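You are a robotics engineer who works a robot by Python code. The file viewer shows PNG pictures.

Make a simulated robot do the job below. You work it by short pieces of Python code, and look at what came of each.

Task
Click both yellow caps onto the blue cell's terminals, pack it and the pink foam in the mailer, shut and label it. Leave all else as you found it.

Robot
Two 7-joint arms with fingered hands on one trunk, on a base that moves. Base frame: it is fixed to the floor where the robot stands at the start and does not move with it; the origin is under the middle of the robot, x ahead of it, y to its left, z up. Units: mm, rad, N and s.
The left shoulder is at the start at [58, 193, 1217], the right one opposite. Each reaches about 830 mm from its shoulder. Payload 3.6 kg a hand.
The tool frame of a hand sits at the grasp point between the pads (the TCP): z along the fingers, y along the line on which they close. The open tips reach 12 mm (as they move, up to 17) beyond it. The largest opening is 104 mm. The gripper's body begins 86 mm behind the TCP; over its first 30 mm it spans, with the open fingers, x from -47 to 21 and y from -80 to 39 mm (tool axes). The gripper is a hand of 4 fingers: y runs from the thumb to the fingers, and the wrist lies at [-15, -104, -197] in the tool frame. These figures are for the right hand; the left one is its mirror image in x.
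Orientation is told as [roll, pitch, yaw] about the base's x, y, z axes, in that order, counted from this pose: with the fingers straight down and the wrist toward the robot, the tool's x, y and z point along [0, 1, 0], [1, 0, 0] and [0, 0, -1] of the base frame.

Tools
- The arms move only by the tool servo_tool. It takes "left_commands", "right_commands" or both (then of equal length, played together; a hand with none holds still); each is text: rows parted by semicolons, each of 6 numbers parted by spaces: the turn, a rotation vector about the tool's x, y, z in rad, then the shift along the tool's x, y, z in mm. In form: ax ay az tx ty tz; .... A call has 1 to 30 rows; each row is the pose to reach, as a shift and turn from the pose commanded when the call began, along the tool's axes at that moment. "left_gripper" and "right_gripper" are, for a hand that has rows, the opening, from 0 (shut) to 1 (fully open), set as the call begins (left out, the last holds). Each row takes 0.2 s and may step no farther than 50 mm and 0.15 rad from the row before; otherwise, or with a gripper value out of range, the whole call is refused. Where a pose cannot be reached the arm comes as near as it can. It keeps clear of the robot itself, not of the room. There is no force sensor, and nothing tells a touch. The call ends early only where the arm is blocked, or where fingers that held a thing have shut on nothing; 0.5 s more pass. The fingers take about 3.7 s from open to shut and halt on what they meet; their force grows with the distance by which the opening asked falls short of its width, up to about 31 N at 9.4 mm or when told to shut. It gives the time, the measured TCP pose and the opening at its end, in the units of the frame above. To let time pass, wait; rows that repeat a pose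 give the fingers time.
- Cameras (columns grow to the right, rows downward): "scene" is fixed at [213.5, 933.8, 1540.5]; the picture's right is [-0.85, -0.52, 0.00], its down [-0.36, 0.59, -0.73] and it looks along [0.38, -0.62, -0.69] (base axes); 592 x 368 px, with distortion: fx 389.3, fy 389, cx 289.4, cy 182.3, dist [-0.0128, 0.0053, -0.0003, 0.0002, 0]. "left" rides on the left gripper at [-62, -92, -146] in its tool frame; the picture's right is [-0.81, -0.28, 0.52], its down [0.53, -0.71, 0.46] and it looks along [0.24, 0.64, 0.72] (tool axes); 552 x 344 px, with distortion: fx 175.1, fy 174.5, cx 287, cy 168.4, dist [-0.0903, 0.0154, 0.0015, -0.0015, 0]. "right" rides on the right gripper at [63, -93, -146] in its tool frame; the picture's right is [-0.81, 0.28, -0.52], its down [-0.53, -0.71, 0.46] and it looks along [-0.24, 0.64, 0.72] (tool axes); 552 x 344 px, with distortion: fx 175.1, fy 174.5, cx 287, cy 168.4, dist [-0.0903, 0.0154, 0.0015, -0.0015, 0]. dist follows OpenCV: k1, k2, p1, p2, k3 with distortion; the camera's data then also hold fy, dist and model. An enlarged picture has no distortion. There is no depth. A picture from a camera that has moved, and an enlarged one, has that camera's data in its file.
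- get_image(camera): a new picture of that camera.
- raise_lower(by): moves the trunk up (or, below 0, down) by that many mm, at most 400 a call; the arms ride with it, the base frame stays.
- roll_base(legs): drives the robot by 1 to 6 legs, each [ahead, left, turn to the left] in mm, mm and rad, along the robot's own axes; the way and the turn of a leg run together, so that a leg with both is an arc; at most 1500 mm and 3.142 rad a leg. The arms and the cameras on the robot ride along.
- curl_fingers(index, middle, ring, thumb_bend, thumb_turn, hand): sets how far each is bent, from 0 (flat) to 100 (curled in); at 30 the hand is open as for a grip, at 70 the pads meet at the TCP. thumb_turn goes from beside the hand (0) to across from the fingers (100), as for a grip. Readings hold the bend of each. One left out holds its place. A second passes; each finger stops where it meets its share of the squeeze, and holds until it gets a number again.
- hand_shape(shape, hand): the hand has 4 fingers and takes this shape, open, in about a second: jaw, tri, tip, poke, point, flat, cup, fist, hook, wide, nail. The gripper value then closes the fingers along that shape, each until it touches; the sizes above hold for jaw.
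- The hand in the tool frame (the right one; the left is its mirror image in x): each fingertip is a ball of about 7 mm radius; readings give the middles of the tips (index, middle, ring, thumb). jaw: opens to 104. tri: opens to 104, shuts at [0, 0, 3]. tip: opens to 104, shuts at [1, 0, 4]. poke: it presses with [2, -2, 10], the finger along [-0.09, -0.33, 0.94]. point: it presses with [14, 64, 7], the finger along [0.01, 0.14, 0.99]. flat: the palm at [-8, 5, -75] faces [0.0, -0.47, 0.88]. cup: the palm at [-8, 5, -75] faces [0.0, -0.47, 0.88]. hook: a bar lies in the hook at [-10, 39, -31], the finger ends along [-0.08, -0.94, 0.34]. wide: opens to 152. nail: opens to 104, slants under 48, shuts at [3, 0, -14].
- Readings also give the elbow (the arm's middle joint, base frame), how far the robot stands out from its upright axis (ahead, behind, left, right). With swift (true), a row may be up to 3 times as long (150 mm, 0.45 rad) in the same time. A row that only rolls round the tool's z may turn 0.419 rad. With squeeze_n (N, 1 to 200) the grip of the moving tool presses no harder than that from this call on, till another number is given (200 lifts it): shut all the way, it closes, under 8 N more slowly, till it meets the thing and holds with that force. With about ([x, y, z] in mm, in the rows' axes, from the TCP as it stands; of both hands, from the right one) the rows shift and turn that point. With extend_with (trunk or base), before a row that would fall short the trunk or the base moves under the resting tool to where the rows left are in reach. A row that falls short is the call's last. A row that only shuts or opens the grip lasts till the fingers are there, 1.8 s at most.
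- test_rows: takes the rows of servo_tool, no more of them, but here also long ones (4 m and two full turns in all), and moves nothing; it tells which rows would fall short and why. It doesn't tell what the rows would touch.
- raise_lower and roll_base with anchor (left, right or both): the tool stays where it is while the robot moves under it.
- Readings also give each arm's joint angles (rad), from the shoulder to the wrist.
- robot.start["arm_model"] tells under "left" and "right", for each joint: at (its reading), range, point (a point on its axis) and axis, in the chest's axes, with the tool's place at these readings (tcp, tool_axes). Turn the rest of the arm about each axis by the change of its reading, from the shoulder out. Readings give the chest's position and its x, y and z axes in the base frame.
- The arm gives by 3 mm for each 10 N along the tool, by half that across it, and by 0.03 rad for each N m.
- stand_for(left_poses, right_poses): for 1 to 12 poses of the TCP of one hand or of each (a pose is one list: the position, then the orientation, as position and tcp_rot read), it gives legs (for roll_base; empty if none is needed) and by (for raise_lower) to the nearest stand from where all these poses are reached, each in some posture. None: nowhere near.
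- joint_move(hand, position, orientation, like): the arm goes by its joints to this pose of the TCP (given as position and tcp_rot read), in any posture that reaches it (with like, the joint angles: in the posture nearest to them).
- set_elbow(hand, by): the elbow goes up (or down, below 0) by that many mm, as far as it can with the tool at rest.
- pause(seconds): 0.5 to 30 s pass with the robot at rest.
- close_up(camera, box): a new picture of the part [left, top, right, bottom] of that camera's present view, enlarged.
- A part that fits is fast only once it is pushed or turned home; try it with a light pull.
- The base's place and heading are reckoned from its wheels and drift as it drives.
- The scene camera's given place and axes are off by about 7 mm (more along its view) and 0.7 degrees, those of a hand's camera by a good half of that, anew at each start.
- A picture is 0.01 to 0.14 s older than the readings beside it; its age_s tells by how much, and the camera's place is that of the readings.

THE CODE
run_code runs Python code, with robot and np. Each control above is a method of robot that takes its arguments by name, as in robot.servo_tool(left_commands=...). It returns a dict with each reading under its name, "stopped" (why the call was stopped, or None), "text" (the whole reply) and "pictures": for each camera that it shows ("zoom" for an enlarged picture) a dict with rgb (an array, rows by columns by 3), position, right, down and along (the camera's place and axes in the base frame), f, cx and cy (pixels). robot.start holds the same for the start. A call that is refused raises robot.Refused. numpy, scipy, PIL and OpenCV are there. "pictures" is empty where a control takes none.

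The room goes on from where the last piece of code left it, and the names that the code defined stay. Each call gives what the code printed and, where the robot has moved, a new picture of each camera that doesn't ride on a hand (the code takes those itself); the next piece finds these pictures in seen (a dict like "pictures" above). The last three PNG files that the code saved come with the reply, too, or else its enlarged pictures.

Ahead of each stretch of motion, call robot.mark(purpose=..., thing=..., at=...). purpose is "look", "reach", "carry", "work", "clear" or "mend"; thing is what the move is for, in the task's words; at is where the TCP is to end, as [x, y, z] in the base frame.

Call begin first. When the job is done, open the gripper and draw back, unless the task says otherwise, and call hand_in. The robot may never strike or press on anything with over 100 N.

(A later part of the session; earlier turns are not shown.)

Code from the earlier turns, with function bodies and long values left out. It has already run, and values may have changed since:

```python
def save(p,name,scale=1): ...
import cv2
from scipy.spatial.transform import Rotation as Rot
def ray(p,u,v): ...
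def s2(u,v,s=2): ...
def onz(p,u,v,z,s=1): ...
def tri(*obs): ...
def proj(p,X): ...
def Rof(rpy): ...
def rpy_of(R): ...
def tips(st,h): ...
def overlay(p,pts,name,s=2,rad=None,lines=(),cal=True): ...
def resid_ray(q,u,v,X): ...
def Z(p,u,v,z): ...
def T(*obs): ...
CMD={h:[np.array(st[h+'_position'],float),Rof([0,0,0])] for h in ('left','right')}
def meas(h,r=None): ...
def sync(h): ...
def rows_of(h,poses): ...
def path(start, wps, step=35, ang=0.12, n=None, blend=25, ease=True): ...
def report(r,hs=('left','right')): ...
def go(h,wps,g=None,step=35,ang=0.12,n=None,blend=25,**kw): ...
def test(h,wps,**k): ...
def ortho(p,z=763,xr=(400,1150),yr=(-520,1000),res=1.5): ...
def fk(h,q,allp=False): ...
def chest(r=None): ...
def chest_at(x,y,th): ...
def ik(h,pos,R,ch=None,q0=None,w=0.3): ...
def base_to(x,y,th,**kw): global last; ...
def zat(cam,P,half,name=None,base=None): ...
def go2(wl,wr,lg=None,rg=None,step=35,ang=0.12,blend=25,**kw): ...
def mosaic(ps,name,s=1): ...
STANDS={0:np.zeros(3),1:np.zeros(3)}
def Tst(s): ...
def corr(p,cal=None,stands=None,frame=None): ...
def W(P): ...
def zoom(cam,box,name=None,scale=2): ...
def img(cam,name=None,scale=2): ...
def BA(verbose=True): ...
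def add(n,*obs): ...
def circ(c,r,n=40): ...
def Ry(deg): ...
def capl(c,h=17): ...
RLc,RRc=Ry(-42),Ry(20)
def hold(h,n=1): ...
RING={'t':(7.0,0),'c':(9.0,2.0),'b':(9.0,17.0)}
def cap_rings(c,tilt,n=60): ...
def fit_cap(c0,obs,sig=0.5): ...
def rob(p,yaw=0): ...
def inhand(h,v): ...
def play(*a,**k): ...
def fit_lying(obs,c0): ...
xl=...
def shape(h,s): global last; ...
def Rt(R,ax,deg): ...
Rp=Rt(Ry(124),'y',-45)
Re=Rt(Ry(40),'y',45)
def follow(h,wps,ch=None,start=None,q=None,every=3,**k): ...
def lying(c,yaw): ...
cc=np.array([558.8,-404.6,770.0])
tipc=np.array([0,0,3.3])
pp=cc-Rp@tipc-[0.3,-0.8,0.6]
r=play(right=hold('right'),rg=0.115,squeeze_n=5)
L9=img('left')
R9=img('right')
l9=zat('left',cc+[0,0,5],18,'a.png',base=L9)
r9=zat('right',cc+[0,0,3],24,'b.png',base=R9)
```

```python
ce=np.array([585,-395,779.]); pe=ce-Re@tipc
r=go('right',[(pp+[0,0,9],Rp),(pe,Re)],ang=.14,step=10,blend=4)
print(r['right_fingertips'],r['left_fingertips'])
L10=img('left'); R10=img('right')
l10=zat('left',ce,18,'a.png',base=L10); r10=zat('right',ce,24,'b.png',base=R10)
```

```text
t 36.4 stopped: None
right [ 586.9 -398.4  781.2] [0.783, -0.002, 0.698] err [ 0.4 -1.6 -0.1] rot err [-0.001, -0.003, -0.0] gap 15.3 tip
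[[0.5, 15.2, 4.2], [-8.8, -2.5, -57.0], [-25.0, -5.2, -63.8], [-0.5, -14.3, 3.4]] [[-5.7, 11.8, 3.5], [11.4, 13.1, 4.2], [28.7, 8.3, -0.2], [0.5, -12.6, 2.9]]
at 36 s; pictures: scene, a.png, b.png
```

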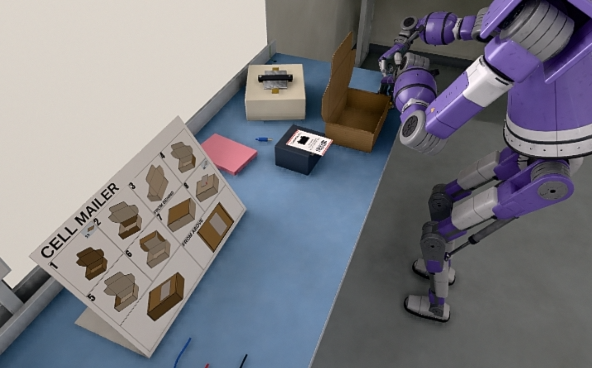

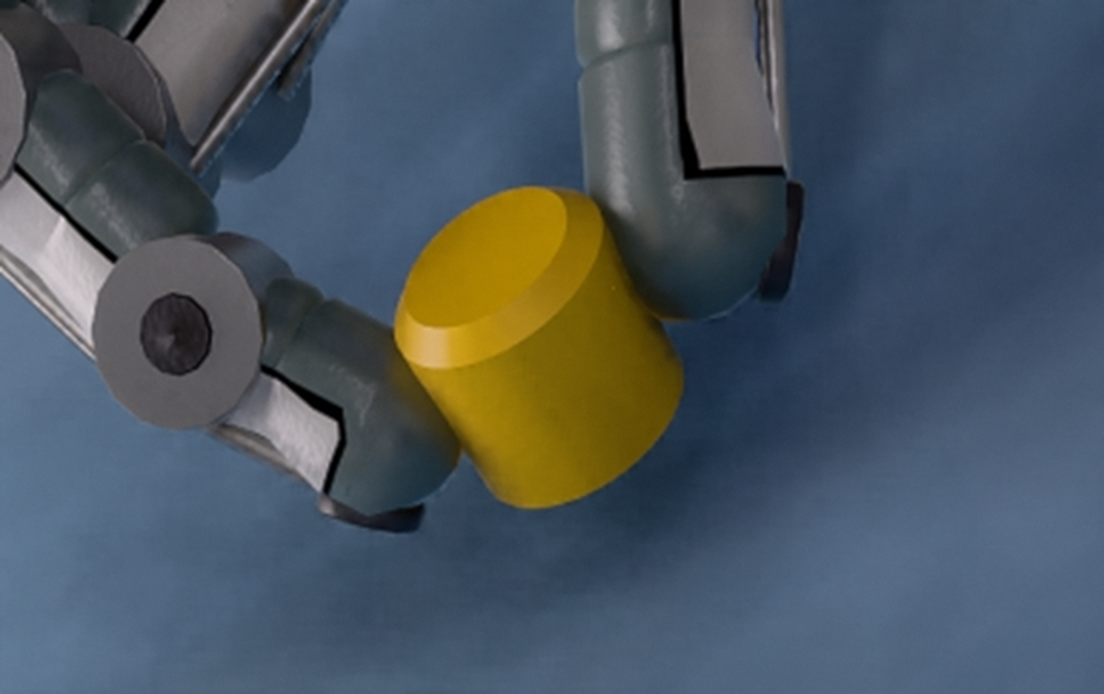

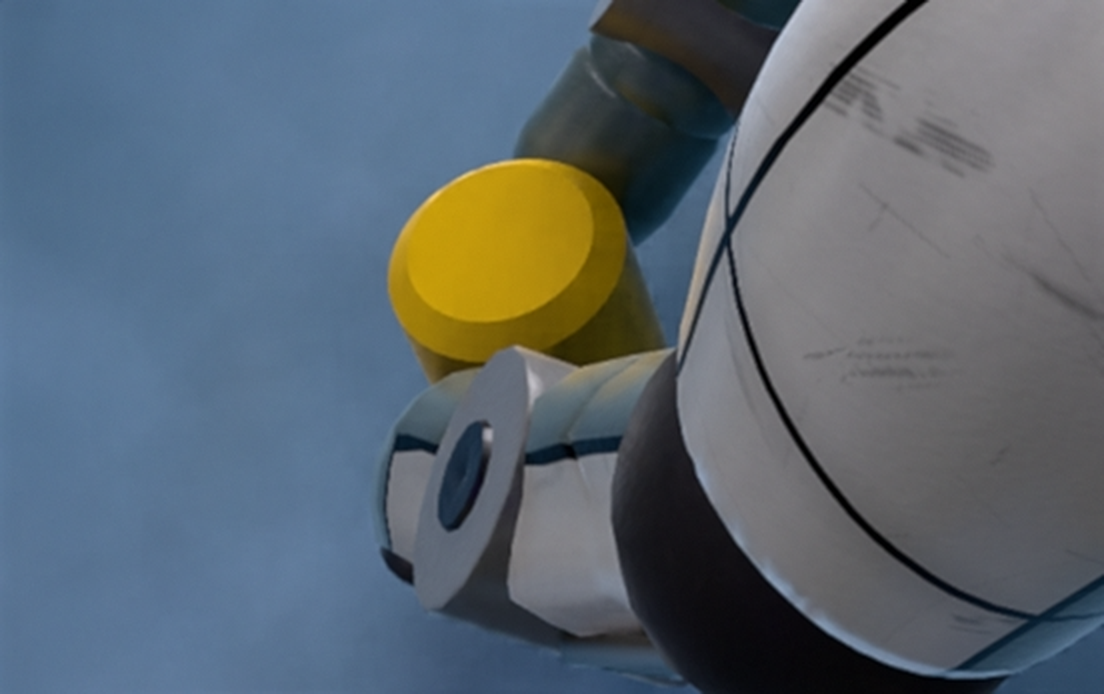

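```python
cR,tR,aR=fit_cap(ce+[0,0,8],[(l10,{'t':[(403,300),(415,322),(440,327),(490,310),(540,268),(566,215),(555,192),(520,188),(460,215),(420,260)],'c':[(395,335),(410,361),(445,368),(510,348),(570,298),(602,235),(595,202)],'b':[(500,500),(535,508),(600,488),(660,436),(684,380)]}),
 (r10,{'t':[(407,268),(425,308),(480,322),(545,300),(590,245),(587,195),(550,165),(500,163),(440,195)],'c':[(388,285),(405,332),(450,358),(560,342),(610,292),(627,235),(605,187)]})])
p,R=meas('right'); capR=(R.T@(cR-p),R.T@aR); print(capR[0],capR[1].round(3).tolist())
robot.mark(purpose='carry',thing='yellow caps',at=[385,880,890])
P,R=rob([400,-110,935],25)
wl=[(CMD['left'][0]+[0,0,30],RLc),(CMD['left'][0]+[-8,0,105],RLc),rob([390,90,935],-35)]
wr=[(CMD['right'][0]+[0,0,60],Re),(P,Rt(R,'y',45))]
r=go2(wl,wr,step=28)
print(r['left_fingertips'],r['right_fingertips'])
L11=img('left'); R11=img('right')
a=zat('right',inhand('left',[2,1,5]),15,base=R11); b=zat('left',inhand('right',[0,0,3]),15,base=L11)
c=zat('left',inhand('left',[2,1,5]),24,base=L11); d=zat('right',inhand('right',[0,0,3]),24,base=R11)
mosaic([a,b],'a.png'); mosaic([c,d],'b.png')
```

```text
top [ 584.5 -393.5  790.6] axis [0.005, -0.01, 1.0] bottom [ 584.5 -393.3  773.6] offs [-0.4 -0.3 -0.3  0.4  0.3  0.3] rms 0.96
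[10.4  1.4 -2.9] [0.698, -0.001, -0.716]
t 39.9 stopped: None
left [543.   17.1 935.6] [0.002, 0.003, -0.459] err [-0.9  0.6  0.6] rot err [0.003, 0.002, -0.003] gap 12.0 jaw
right [ 584.8 -179.3  935.4] [0.783, 0.003, 0.594] err [0.1 0.2 0.4] rot err [-0.004, 0.001, 0.003] gap 15.3 tip
[[-5.7, 11.8, 3.5], [11.4, 13.1, 4.2], [28.7, 8.3, -0.2], [0.5, -12.6, 2.9]] [[0.5, 15.2, 4.2], [-8.8, -2.5, -57.0], [-25.0, -5.2, -63.8], [-0.5, -14.3, 3.4]]
at 40 s; pictures: scene, a.png, b.png
```

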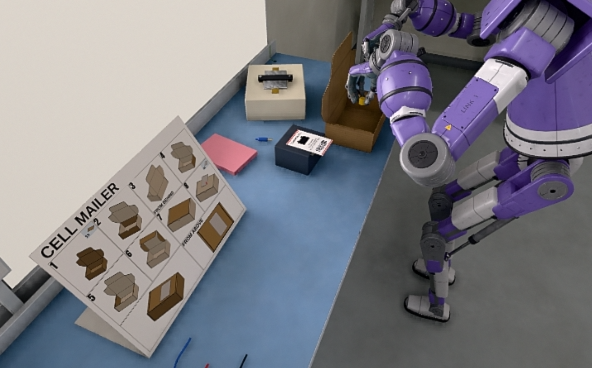

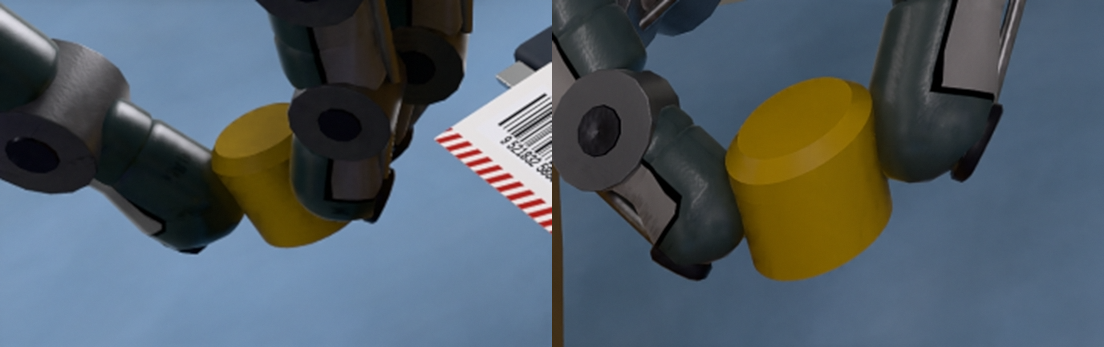

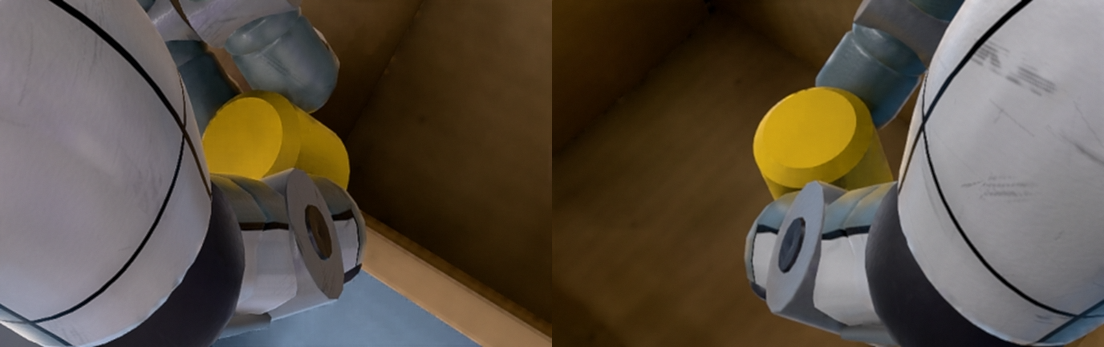

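```python
th=np.radians(15.7); n_=np.array([np.cos(th),np.sin(th),0]); t_=np.array([-np.sin(th),np.cos(th),0]); Cc=np.array([372,930,807.])
Rg=np.stack([[0,0,-1.],t_,n_],1)
for D,off in ((480,0),(520,0),(500,50)):
    b=Cc-D*n_+off*t_; ch=chest_at(b[0],b[1],th); print('---',D,off,b)
    Rs=Rt(Ry(15.7+25),'y',45)
    follow('right',[(Cc-50*t_+[0,0,70],Rs),(Cc-120*n_+[0,0,40],Rg),(Cc+13*n_,Rg),(Cc+13*n_+[0,0,120],Rg),(Cc-30*n_+[0,0,120],Ry(105.7))],ch=ch,start=(b+400*n_-110*t_+[0,0,128],Rs),ang=.14,every=6)
```

```text
--- 480 0 [-90.1 800.1 807. ]
0 [333.9 814.4 926.3] [0.56, 0.69, -0.21, 2.01, 1.4, -1.17, 0.27] 0.0 elbow [132.  460.7 980.2] wrist [ 352.6  632.5 1055.2]
6 [362.7 884.6 871.7] [0.66, 0.53, -0.46, 1.94, 0.97, -1.01, 0.08] 0.0 elbow [147.1 514.3 956.7] wrist [ 340.   720.1 1021.5]
12 [319.4 889.9 861.6] [0.39, 0.53, -0.63, 2.23, 0.17, -0.78, -0.18] 0.0 elbow [ 72.8 498.9 938.4] wrist [209.2 747.9 994.7]
18 [276.1 895.1 851.6] [0.01, 0.38, -0.63, 2.12, -0.66, -0.2, -0.51] 0.0 elbow [-44.4 510.6 934.7] wrist [114.9 750.8 908.2]
24 [361.2 927.  814.3] [0.2, 0.14, -0.44, 1.64, -0.81, 0.26, -0.73] 0.0 elbow [ -9.9 589.5 907.9] wrist [199.6 773.1 829.2]
30 [377.9 931.7 927. ] [0.67, 0.59, -0.92, 2.13, -0.23, -0.56, -0.62] 0.0 elbow [142.8 505.  958.9] wrist [225.9 780.4 990.7]
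36 [355.9 925.5 927. ] [1.12, 0.59, -0.93, 2.08, 0.87, -1.15, -0.58] 0.0 elbow [ 243.6  534.9 1022.3] wrist [ 308.3  803.6 1108.4]
40 [343.1 921.9 927. ] [1.25, 0.47, -0.88, 1.77, 1.33, -1.39, -0.59] 0.0 elbow [ 269.5  574.4 1039.2] wrist [ 385.8  825.4 1124.2]
--- 520 0 [-128.6  789.3  807. ]
0 [298.  802.3 928.1] [0.57, 0.7, -0.21, 2.0, 1.41, -1.17, 0.27] 0.0 elbow [ 95.5 449.9 981.1] wrist [ 316.7  620.4 1057. ]
6 [369.2 883.9 873.2] [0.8, 0.47, -0.46, 1.71, 1.11, -1.04, 0.03] 0.0 elbow [142.5 530.4 965.2] wrist [ 359.2  714.6 1019.1]
12 [326.  889.1 863.2] [0.55, 0.51, -0.61, 2.09, 0.39, -0.81, -0.16] 0.0 elbow [ 78.  505.1 943. ] wrist [ 228.1  745.1 1003.5]
18 [282.9 894.3 853.1] [0.22, 0.42, -0.68, 2.09, -0.41, -0.35, -0.49] 0.0 elbow [-23.2 503.7 926.3] wrist [125.4 752.1 923.8]
24 [330.8 918.4 823.8] [0.24, 0.19, -0.48, 1.66, -0.73, 0.21, -0.76] 0.0 elbow [-34.1 570.5 908.2] wrist [169.2 764.5 838.8]
30 [381.4 932.6 927. ] [0.68, 0.52, -0.86, 1.95, -0.35, -0.36, -0.61] 0.0 elbow [106.1 515.1 950.6] wrist [222.8 779.6 965. ]
36 [359.5 926.5 927. ] [1.2, 0.6, -1.02, 1.99, 0.81, -0.99, -0.63] 0.0 elbow [ 216.7  524.1 1036.5] wrist [ 288.8  798.1 1095.9]
41 [343.1 921.9 927. ] [1.37, 0.45, -0.96, 1.58, 1.41, -1.33, -0.69] 0.0 elbow [ 248.9  577.8 1063. ] wrist [ 385.8  825.4 1124.2]
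--- 500 50 [-122.9  842.8  807. ]
0 [306.  850.7 926.3] [0.56, 0.7, -0.2, 1.99, 1.42, -1.17, 0.25] 0.0 elbow [100.2 501.3 982.2] wrist [ 324.7  668.8 1055.2]
6 [362.8 884.6 871.7] [0.67, 0.59, -0.37, 1.85, 1.14, -1.02, -0.07] 0.0 elbow [120.  539.9 968. ] wrist [ 340.2  720.1 1021.5]
12 [319.5 889.9 861.6] [0.35, 0.6, -0.47, 2.2, 0.42, -0.71, -0.34] 0.0 elbow [ 39.8 517.4 951.2] wrist [209.3 747.9 994.8]
18 [276.2 895.1 851.6] [0.01, 0.47, -0.5, 2.12, -0.27, -0.13, -0.77] 0.0 elbow [-63.8 526.2 945.1] wrist [115.  750.8 908.3]
24 [361.1 926.9 814.3] [0.28, 0.32, -0.48, 1.63, -0.43, 0.26, -0.93] 0.0 elbow [ -4.6 587.1 916.3] wrist [199.5 773.  829.3]
30 [377.9 931.7 927. ] [0.62, 0.69, -0.78, 2.11, -0.03, -0.43, -0.74] 0.0 elbow [105.9 517.5 973.9] wrist [225.9 780.4 990.6]
36 [355.9 925.5 927. ] [1.13, 0.72, -0.89, 2.04, 1.03, -1.07, -0.71] 0.0 elbow [ 208.2  540.1 1042.3] wrist [ 308.3  803.6 1108.4]
40 [343.1 921.9 927. ] [1.29, 0.59, -0.88, 1.71, 1.45, -1.37, -0.71] 0.0 elbow [ 239.4  584.9 1057. ] wrist [ 385.8  825.4 1124.2]
at 40 s; pictures: none, as the robot has not moved
```

```python
robot.mark(purpose='carry',thing='yellow caps',at=[329,824,935])
r=base_to(-86,822,0.274); print(r['left_fingertips'],r['right_fingertips'])
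STANDS[2]=STANDS[1].copy(); CUR=2
L12=img('left','a.png'); R12=img('right','b.png')
```

```text
[np.float64(-49.409971484911374), np.float64(988.3304621195825), 0.11900000000000002] [-76.0, 818.5, 0.272]
t 49.2 stopped: None
left [ 271.9 1013.3  936.7] [0.005, 0.003, -0.335] err [0. 0. 0.] rot err [0.0, 0.0, 0.0] gap 12.8 jaw
right [338.8 823.  935.1] [0.782, 0.004, 0.717] err [0. 0. 0.] rot err [0.0, 0.0, 0.0] gap 15.3 tip
[[-5.7, 11.8, 3.5], [11.4, 13.1, 4.2], [28.7, 8.3, -0.2], [-0.7, -13.1, 1.8]] [[0.5, 15.2, 4.2], [-8.8, -2.5, -57.0], [-25.0, -5.2, -63.8], [-0.5, -14.3, 3.4]]
at 49 s; pictures: scene, a.png, b.png
```

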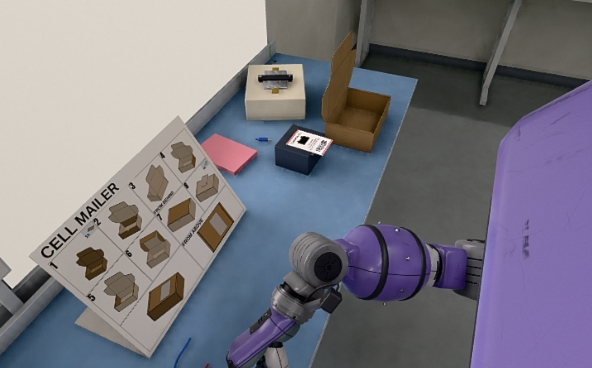

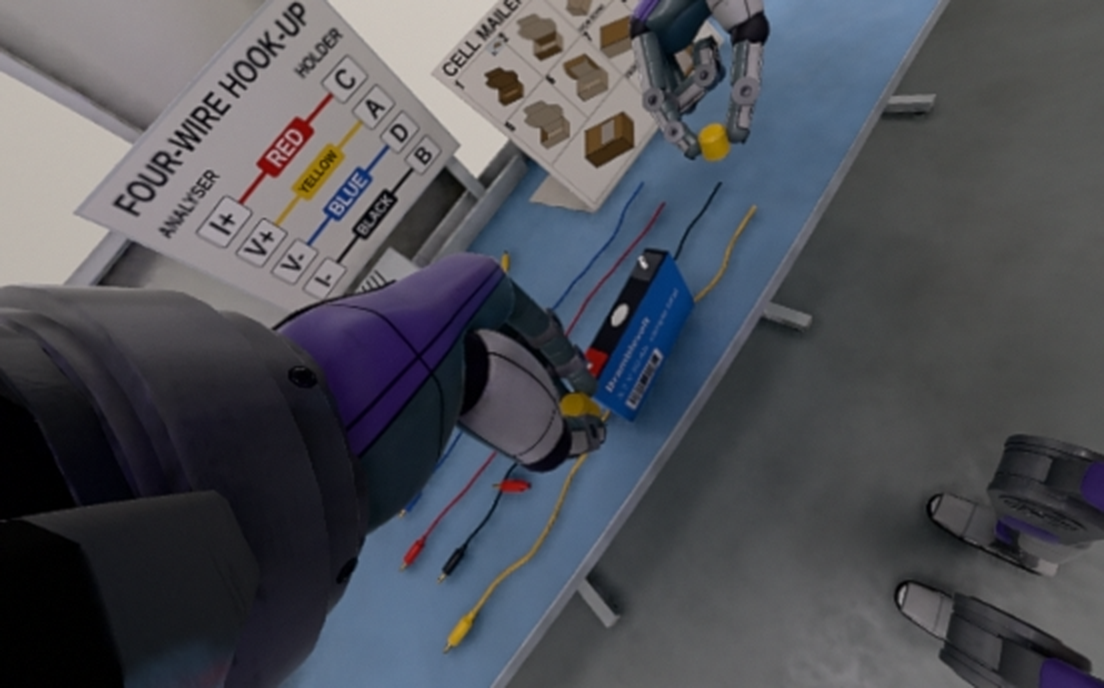

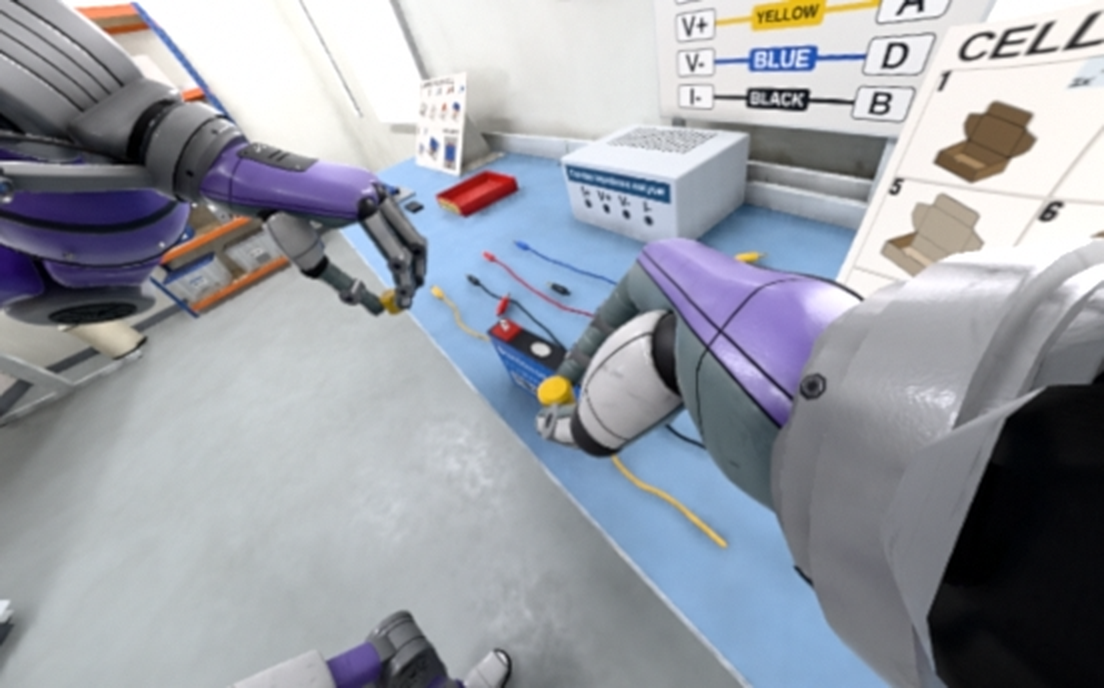

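```python
l12a=zoom('left',[255,118,395,213],'a.png'); r12a=zoom('right',[230,152,305,200],'b.png')
l12b=zoom('left',[300,118,348,148],'c.png')
s12a=zoom('scene',[310,25,410,155]); s12b=zoom('scene',[300,80,420,155])
```

```text
at 49 s; pictures: a.png, b.png, c.png
```

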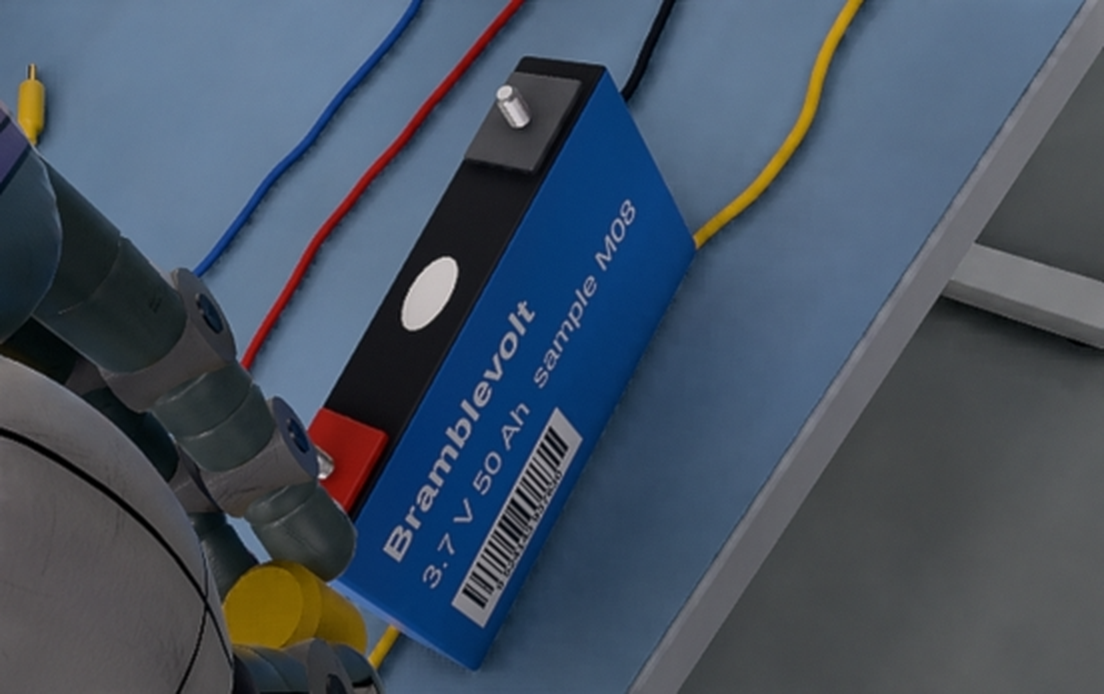

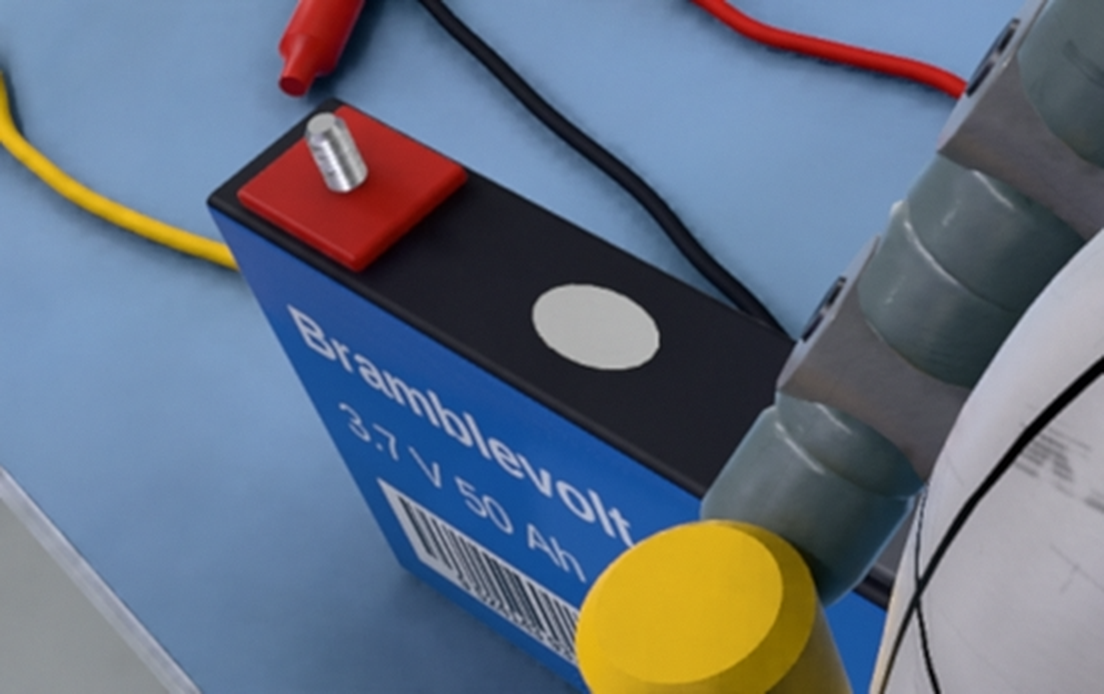

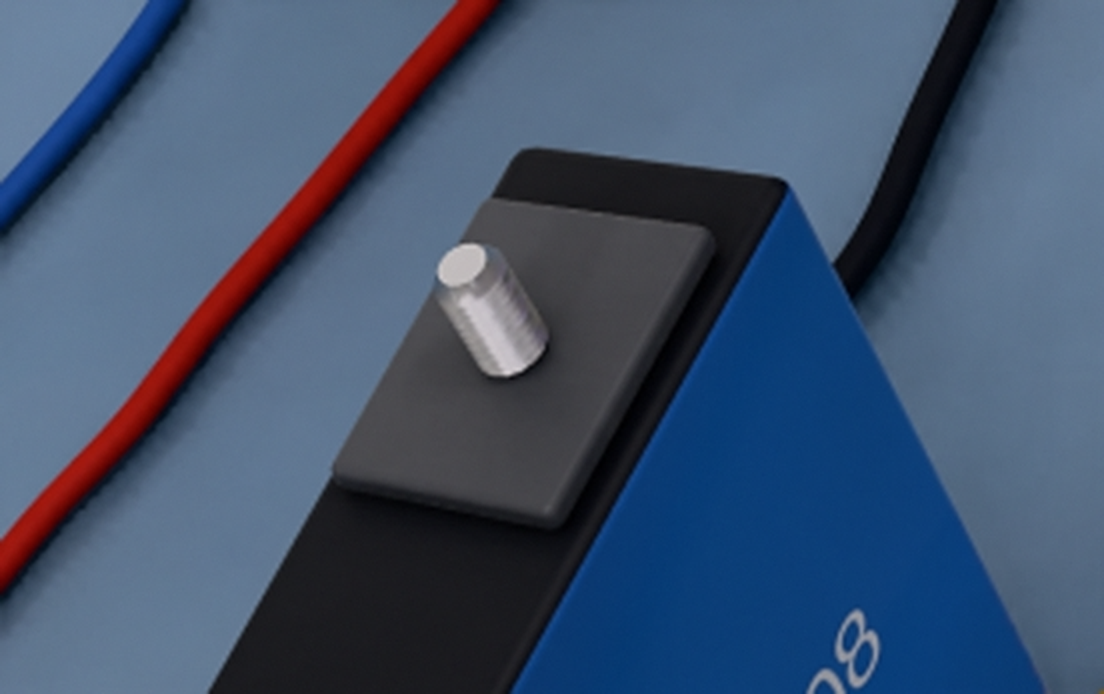

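```python
v,e=T((l12a,430,293),(r12a,596,327)); print('vent',v,e)
bl,e=T((l12a,475,672),(r12a,400,567)); print('bl',bl,e)
print('bar',T((l12a,452,604),(r12a,378,479)))
rp,e=T((l12a,384,433),(r12a,354,258)); print('red plate',rp,e)
zt_=v[2]; zp_=rp[2]
FLc,BLc=Z(r12a,206,203,zt_),Z(r12a,333,96,zt_); FRc,BRc=Z(l12b,787,179,zt_),Z(l12b,520,147,zt_)
print(FLc,BLc,FRc,BRc,'len',np.linalg.norm(FLc-FRc),np.linalg.norm(BLc-BRc),'thick',np.linalg.norm(FLc-BLc),np.linalg.norm(FRc-BRc))
br=Z(l12a,698,246,bl[2]); print('br',br,np.linalg.norm(br-bl))
sL=Z(r12a,346,176,zp_); sR=Z(l12b,511,344,zp_); print('studs',sL,sR,np.linalg.norm(sL-sR),(sL+sR)/2,np.degrees(np.arctan2(*(sL-sR)[[1,0]])))
for h in (10,12,14): print(h,Z(r12a,320,123,zp_+h),Z(l12b,462,265,zp_+h))
print('stud dia',np.linalg.norm(Z(l12b,475,362,zp_)-Z(l12b,549,330,zp_)))
print('edge',Z(l12a,1085,0,761),Z(l12a,628,690,761),'yellow lead',Z(l12a,700,240,763),Z(l12a,392,632,763))
```

```text
vent [365.2 949.4 853.3] [0.1, 0.1]
bl [ 332.8 1017.1  761.9] [0.1, 0.1]
bar (array([ 335.3, 1005.6,  794.1]), [0.3, 0.3])
red plate [344.7 983.4 855.7] [0.2, 0.2]
[ 332.8 1014.1  853.3] [ 357.5 1021.9  853.3] [372.  876.  853.3] [396.4 883.2 853.3] len 143.54257955251154 144.07221054720736 thick 25.93912181379786 25.372091425184937
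br [373.8 874.9 761.9] 147.99011932504413
studs [ 351.1 1000.4  855.7] [380.  899.3 855.7] 105.20459381382456 [365.6 949.9 855.7] 105.96791178023764
10 [ 351.1 1001.2  865.7] [380.5 899.1 865.7]
12 [350.7 998.6 867.7] [378.6 899.9 867.7]
14 [350.4 995.9 869.7] [376.7 900.6 869.7]
stud dia 6.359187887435275
edge [334.  756.7 761. ] [297.  990.8 761. ] yellow lead [374.  873.3 763. ] [ 361.3 1026.8  763. ]
at 49 s; pictures: none, as the robot has not moved
```

```python
capL=(np.array([2.0,0.8,-4.3]),np.array([0,0,-1.]))
def cap_pose(cap,R,bottom): return np.array(bottom)-R@(cap[0]-17*cap[1])
RLi=Ry(-15); RRi=Rt(Ry(30),'y',45)
pl=cap_pose(capL,RLi,[sL[0],sL[1],871.5]); pr=cap_pose(capR,RRi,[sR[0],sR[1],871.5])
robot.mark(purpose='carry',thing='yellow caps',at=[float(v) for v in pr])
r=go2([(pl+[0,0,15],RLi),(pl,RLi)],[(pr+[0,0,15],RRi),(pr,RRi)],step=22,blend=10)
def four(tag):
    global Lx,Rx,lL,rL,lR,rR
    Lx=img('left'); Rx=img('right'); zl_=inhand('left',[2,0,12])[2]; zr_=inhand('right',[0,0,3])[2]-6
    lL=zat('left',[sL[0],sL[1],zl_],30,base=Lx); rL=zat('right',[sL[0],sL[1],zl_],17,base=Rx)
    lR=zat('left',[sR[0],sR[1],zr_],22,base=Lx); rR=zat('right',[sR[0],sR[1],zr_],26,base=Rx)
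four(0)
save(rL,'a.png',2); save(lL,'b.png',2)
```

```text
t 50.8 stopped: None
left [349.9 998.7 882.9] [0.004, 0.003, -0.264] err [ 0.1 -0.  -1.3] rot err [0.005, 0.002, -0.002] gap 13.5 jaw
right [380.4 893.5 879.6] [0.789, 0.0, 0.526] err [-1.2 -0.4  0.5] rot err [0.003, 0.002, 0.002] gap 15.3 tip
at 51 s; pictures: scene, a.png, b.png
```

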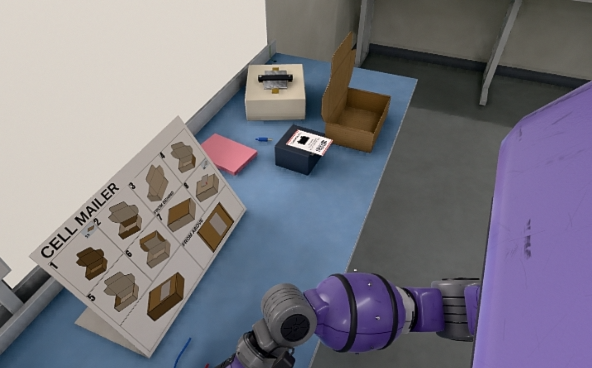

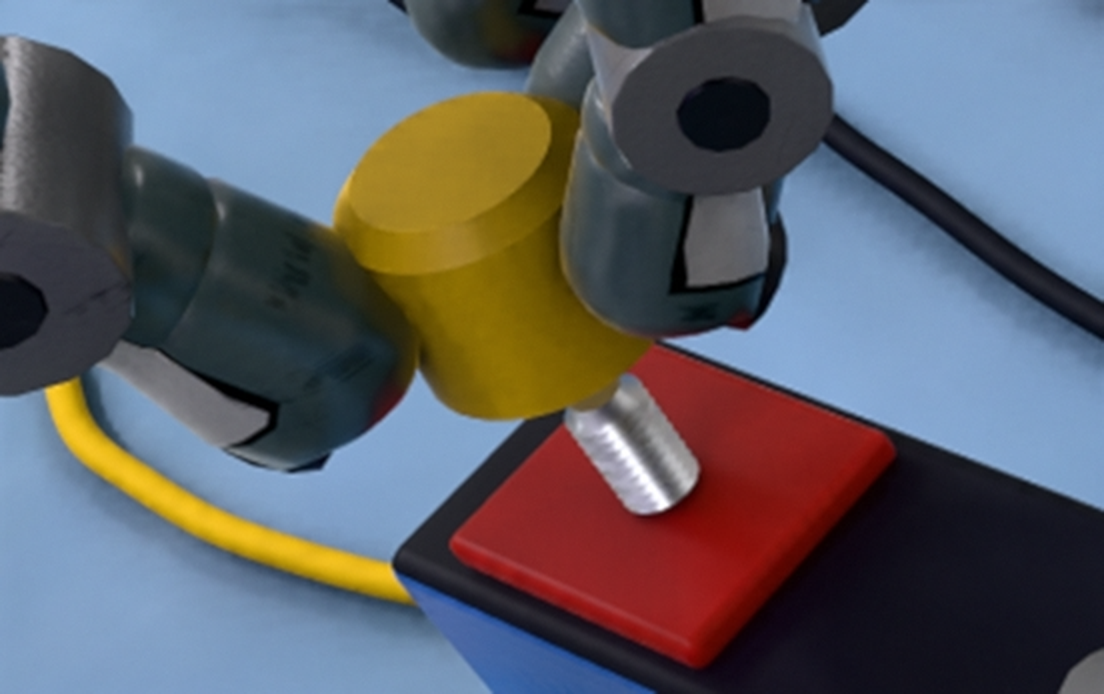

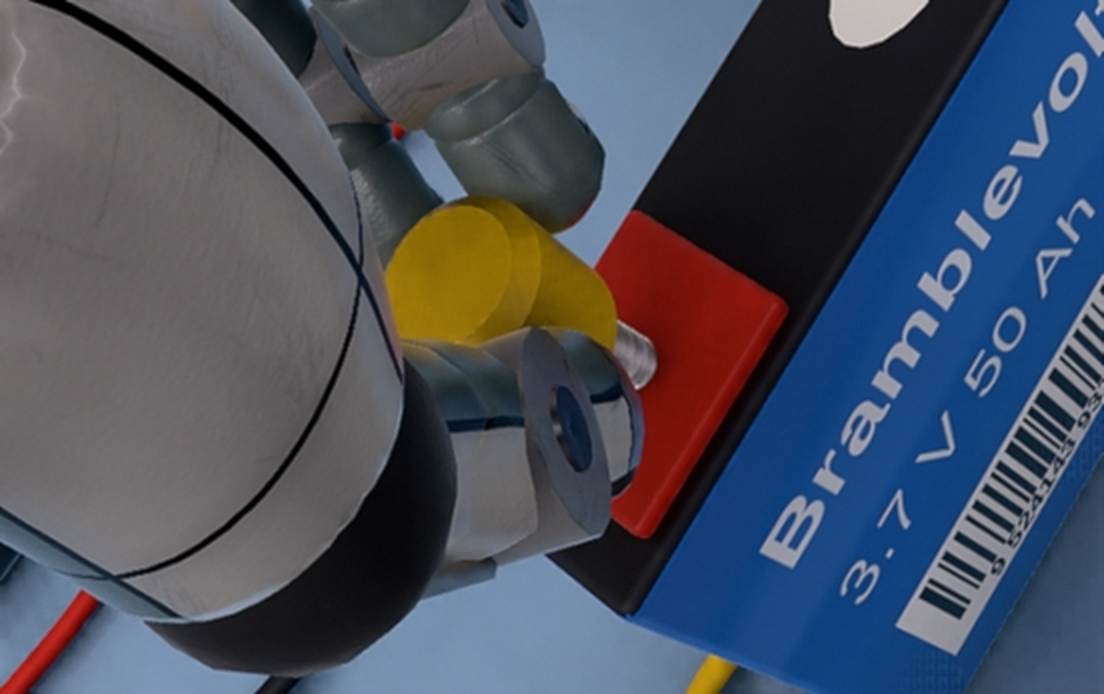

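```python
save(lR,'a.png',2); save(rR,'b.png',2)
```

```text
at 51 s; pictures: a.png, b.png
```

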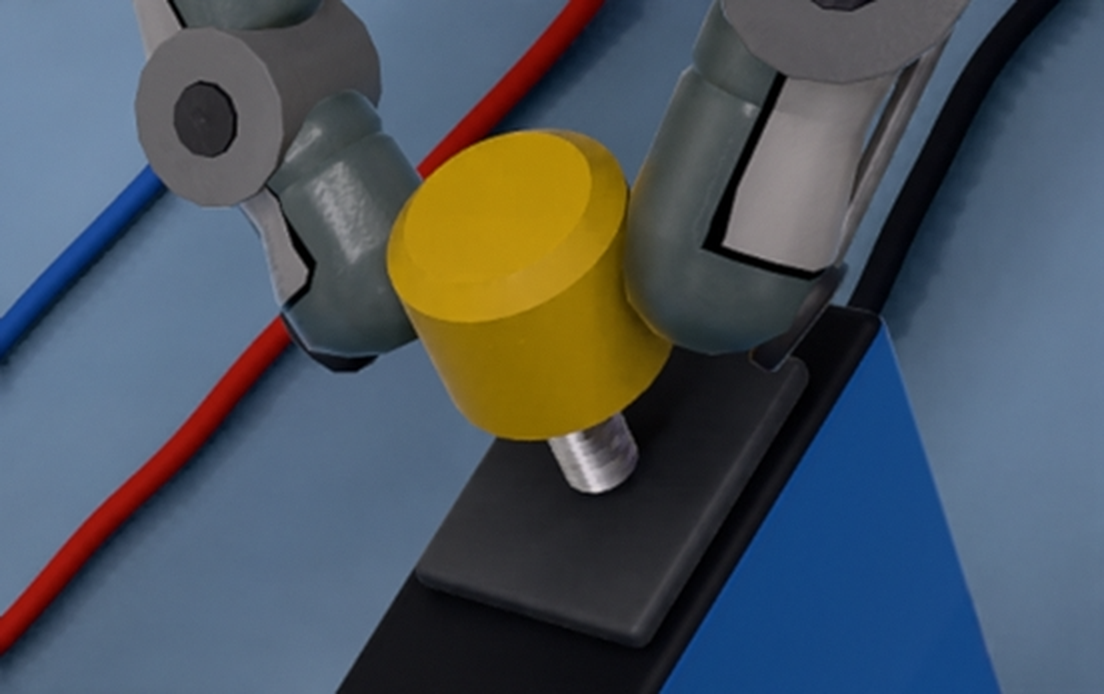

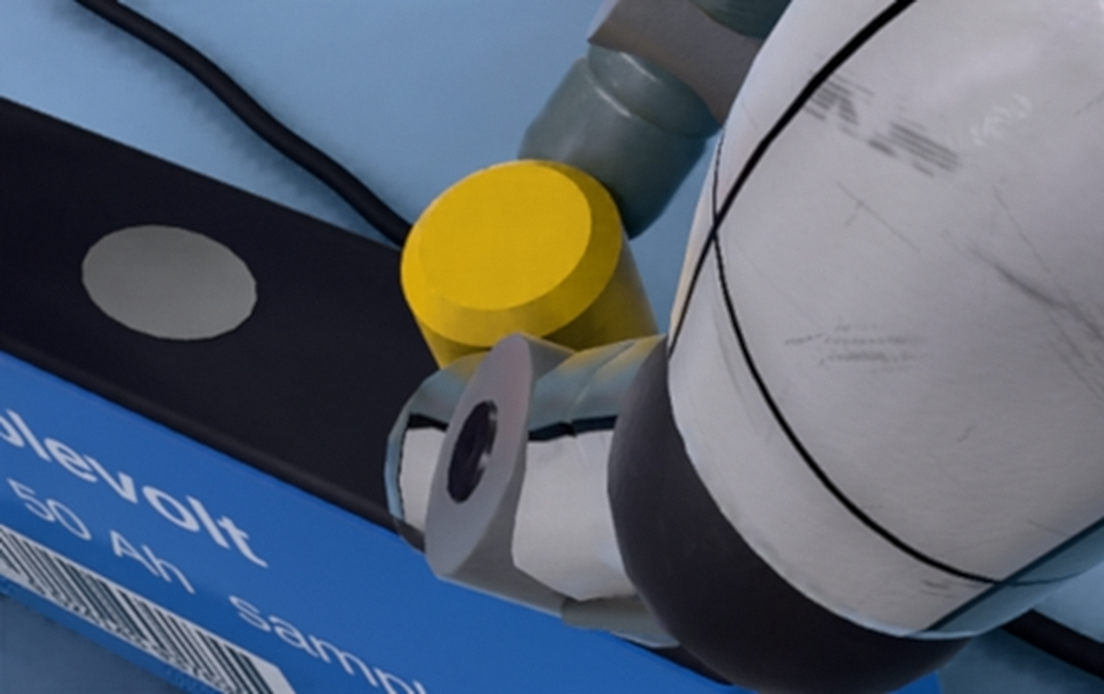

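```python
def blob(p,test,seed):
    a=p['rgb'].astype(int); m_=test(a).astype(np.uint8); n,lab,stats,cen=cv2.connectedComponentsWithStats(m_)
    k=lab[int(seed[1]),int(seed[0])]; c=cen[k]; return (c+.5)*2-.5,stats[k][4]
lv=zat('left',v,22,base=Lx); rv=zat('right',v,22,base=Rx)
grey=lambda a:(a.min(2)>75)&(a.max(2)-a.min(2)<25)
a,_=blob(lv,grey,proj(corr(lv),v)[0]); b,_=blob(rv,grey,proj(corr(rv),v)[0]); v2,e=T((lv,*a),(rv,*b)); print('vent',v2,e,a,b)
sL2,e=T((rL,660,481),(lL,632,360)); print('sL',sL2,e)
c1,e1=T((rL,690,640),(lL,777,305)); c2,e2=T((rL,885,437),(lL,637,210)); c3,e3=T((rL,455,535),(lL,636,532)); print(c1,c2,c3,e1,e2,e3,(c2+c3)/2)
cL,tL,aL=fit_cap(sL+[0,0,32],[(rL,{'t':[(350,192),(362,217),(410,232),(470,220),(525,180),(551,130),(540,103),(500,92),(430,108),(375,147)],'c':[(335,220),(360,263),(410,275),(480,261),(550,212),(560,100)],'b':[(440,397),(470,415),(510,420),(560,411),(620,378),(650,348)]}),
  (lL,{'t':[(386,285),(398,325),(460,341),(495,310),(512,260),(498,218),(465,205),(420,220)],'c':[(480,197),(520,210),(541,260),(532,308)],'b':[(600,278),(613,303),(617,330)]})])
cR,tR,aR=fit_cap(sR+[0,0,32],[(lR,{'t':[(403,235),(418,270),(465,283),(520,268),(570,228),(591,178),(575,143),(530,130),(470,147),(425,183)],'c':[(387,260),(405,303),(460,323),(530,308),(595,262),(629,195),(610,150)],'b':[(470,418),(500,437),(540,440),(600,423),(645,390),(668,355)]}),
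  (rR,{'t':[(420,258),(440,297),(490,310),(550,290),(588,240),(583,192),(545,166),(490,168),(440,203)],'c':[(401,270),(420,322),(465,344),(560,330),(610,280),(623,230),(600,183)]})])
sR2=Z(lR,602,460,(c1[2]+c2[2]+c3[2])/3); print('sR',sR2,'sym',2*v2-sL2)
```

```text
vent [365.  948.2 853.9] [0.0, 0.0] [553.6 336.3] [563.2 347.9]
sL [350.9 997.8 857.3] [0.2, 0.2]
[344.7 982.6 856.2] [364.7 987.5 856. ] [ 337.5 1008.5  856. ] [0.4, 0.4] [0.3, 0.3] [0.4, 0.4] [351.1 998.  856. ]
top [ 353. 1001.  888.] axis [0.06, -0.044, 0.997] bottom [ 352.  1001.8  871.1] offs [-0.3  0.4  0.3  0.3 -0.4 -0.3] rms 0.87
top [379.  897.2 889.4] axis [0.01, 0.001, 1.0] bottom [378.8 897.2 872.4] offs [ 0.1  0.2  0.  -0.1 -0.2 -0. ] rms 0.65
sR [380.1 897.9 856.1] sym [379.1 898.6 850.6]
at 51 s; pictures: 175_zoom.png, 176_zoom.png
```

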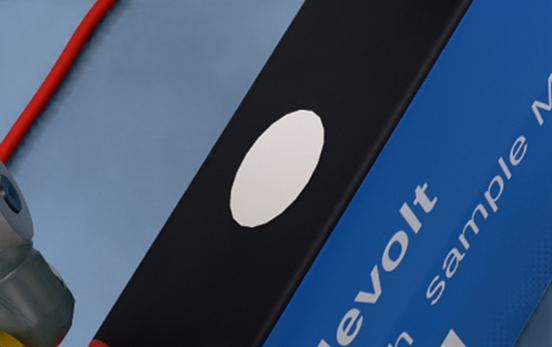

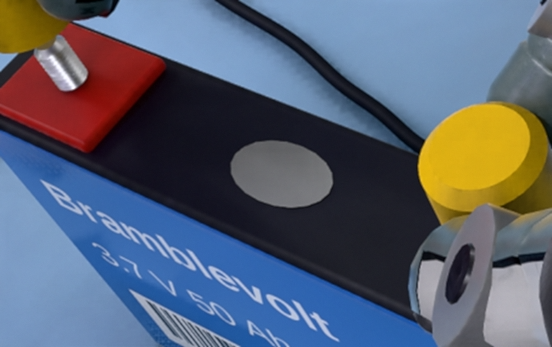

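```python
sL=np.array([351.0,998.0,856.1]); sR=np.array([379.8,898.1,856.1])
def correct(h,top,axis,bottom_goal,k=1.0):
    dR=Rot.from_rotvec(k*np.cross(axis,[0,0,1.])).as_matrix(); p,R=meas(h); b=top-17*axis
    pn=np.array(bottom_goal)+dR@(p-b)
    return CMD[h][0]+(pn-p),dR@CMD[h][1]
robot.mark(purpose='work',thing='yellow caps',at=[381,894,864])
r=go2([correct('left',cL,aL,[sL[0],sL[1],868.5],0.8)],[correct('right',cR,aR,[sR[0],sR[1],868.5],0)])
four(0); save(rL,'a.png',2); save(lL,'b.png',2); save(lR,'c.png',2)
```

```text
t 51.6 stopped: None
left [348.4 995.4 880. ] [-0.026, -0.055, -0.261] err [ 0.2  0.  -1.6] rot err [-0.004, 0.001, -0.0] gap 13.5 jaw
right [382.6 894.9 876. ] [0.789, 0.0, 0.526] err [0.1 0.1 0.9] rot err [0.003, 0.002, 0.002] gap 15.3 tip
at 52 s; pictures: scene, a.png, b.png, c.png
```

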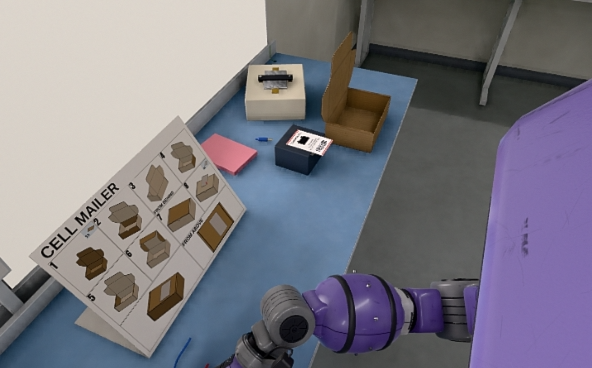

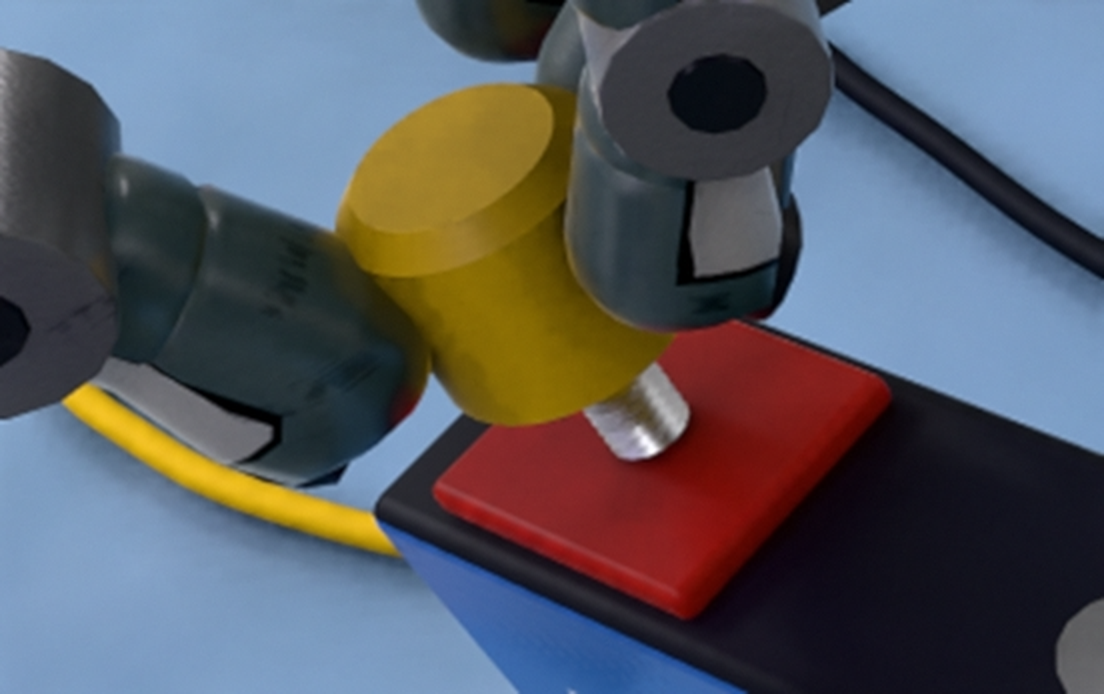

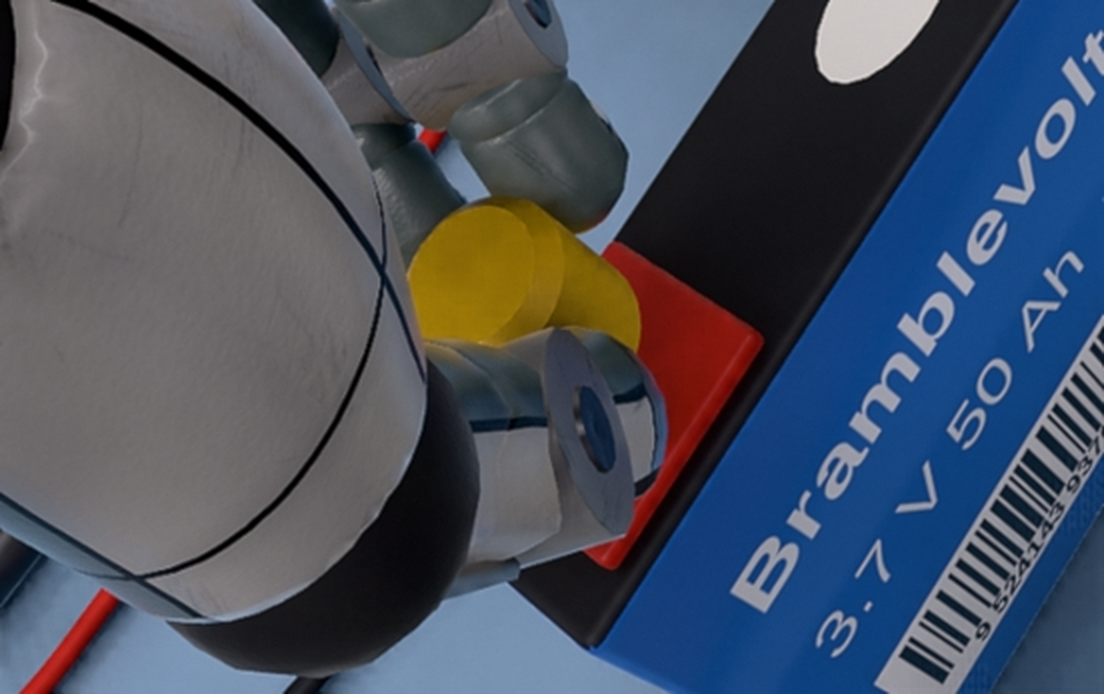

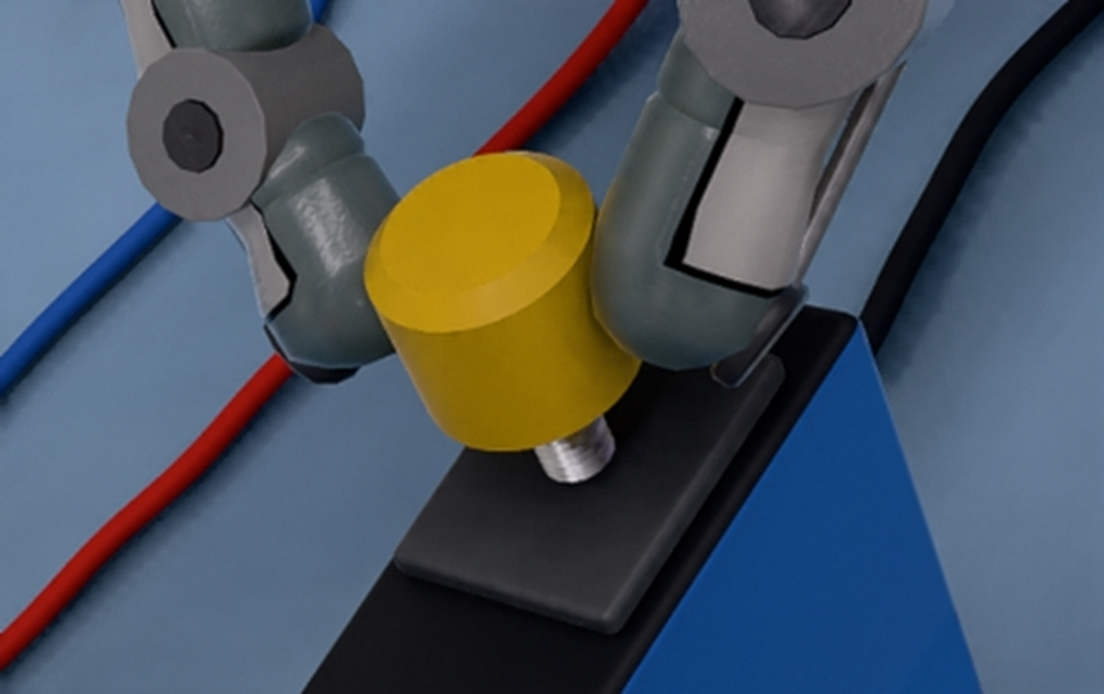

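```python
def sh(d,du,dv): return {k:[(u+du,v+dv) for u,v in pts] for k,pts in d.items()}
ownL={'t':[(386,285),(398,325),(460,341),(495,310),(512,260),(498,218),(465,205),(420,220)],'c':[(480,197),(520,210),(541,260),(532,308)],'b':[(600,278),(613,303),(617,330)]}
c1,e1=T((rL,682,594),(lL,752,341)); c2,e2=T((rL,880,384),(lL,616,241)); c3,e3=T((rL,438,484),(lL,609,564)); print((c2+c3)/2,e1,e2,e3, Z(rL,650,426,856.3))
cL,tL,aL=fit_cap(sL+[0,0,30],[(rL,{'t':[(350,192),(362,219),(410,233),(470,218),(525,175),(553,120),(541,94),(500,84),(430,102),(375,143)],'c':[(335,222),(360,267),(410,278),(480,259),(550,208),(560,91)],'b':[(450,397),(485,420),(525,426),(580,412),(630,382),(668,346)]}),(lL,sh(ownL,23,1))])
lv=zat('left',v,22,base=Lx); rv=zat('right',v,22,base=Rx)
a,_=blob(lv,grey,proj(corr(lv),v)[0]); b,_=blob(rv,grey,proj(corr(rv),v)[0]); v2,e=T((lv,*a),(rv,*b)); print('vent',v2,e)
print('sR',Z(lR,579,452,856.1),2*v2-(c2+c3)/2)
save(rR,'a.png',2)
```

```text
[351.8 999.  854. ] [1.1, 1.1] [0.9, 0.9] [1.3, 1.3] [352.5 998.7 856.3]
top [352.1 997.6 884.3] axis [0.02, -0.005, 1.0] bottom [351.7 997.7 867.3] offs [ 0.3  0.5  0.7 -0.3 -0.5 -0.7] rms 0.95
vent [366.2 949.3 852. ] [0.8, 0.8]
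sR [378.9 899.4 856.1] [380.5 899.5 850. ]
at 52 s; pictures: a.png
```

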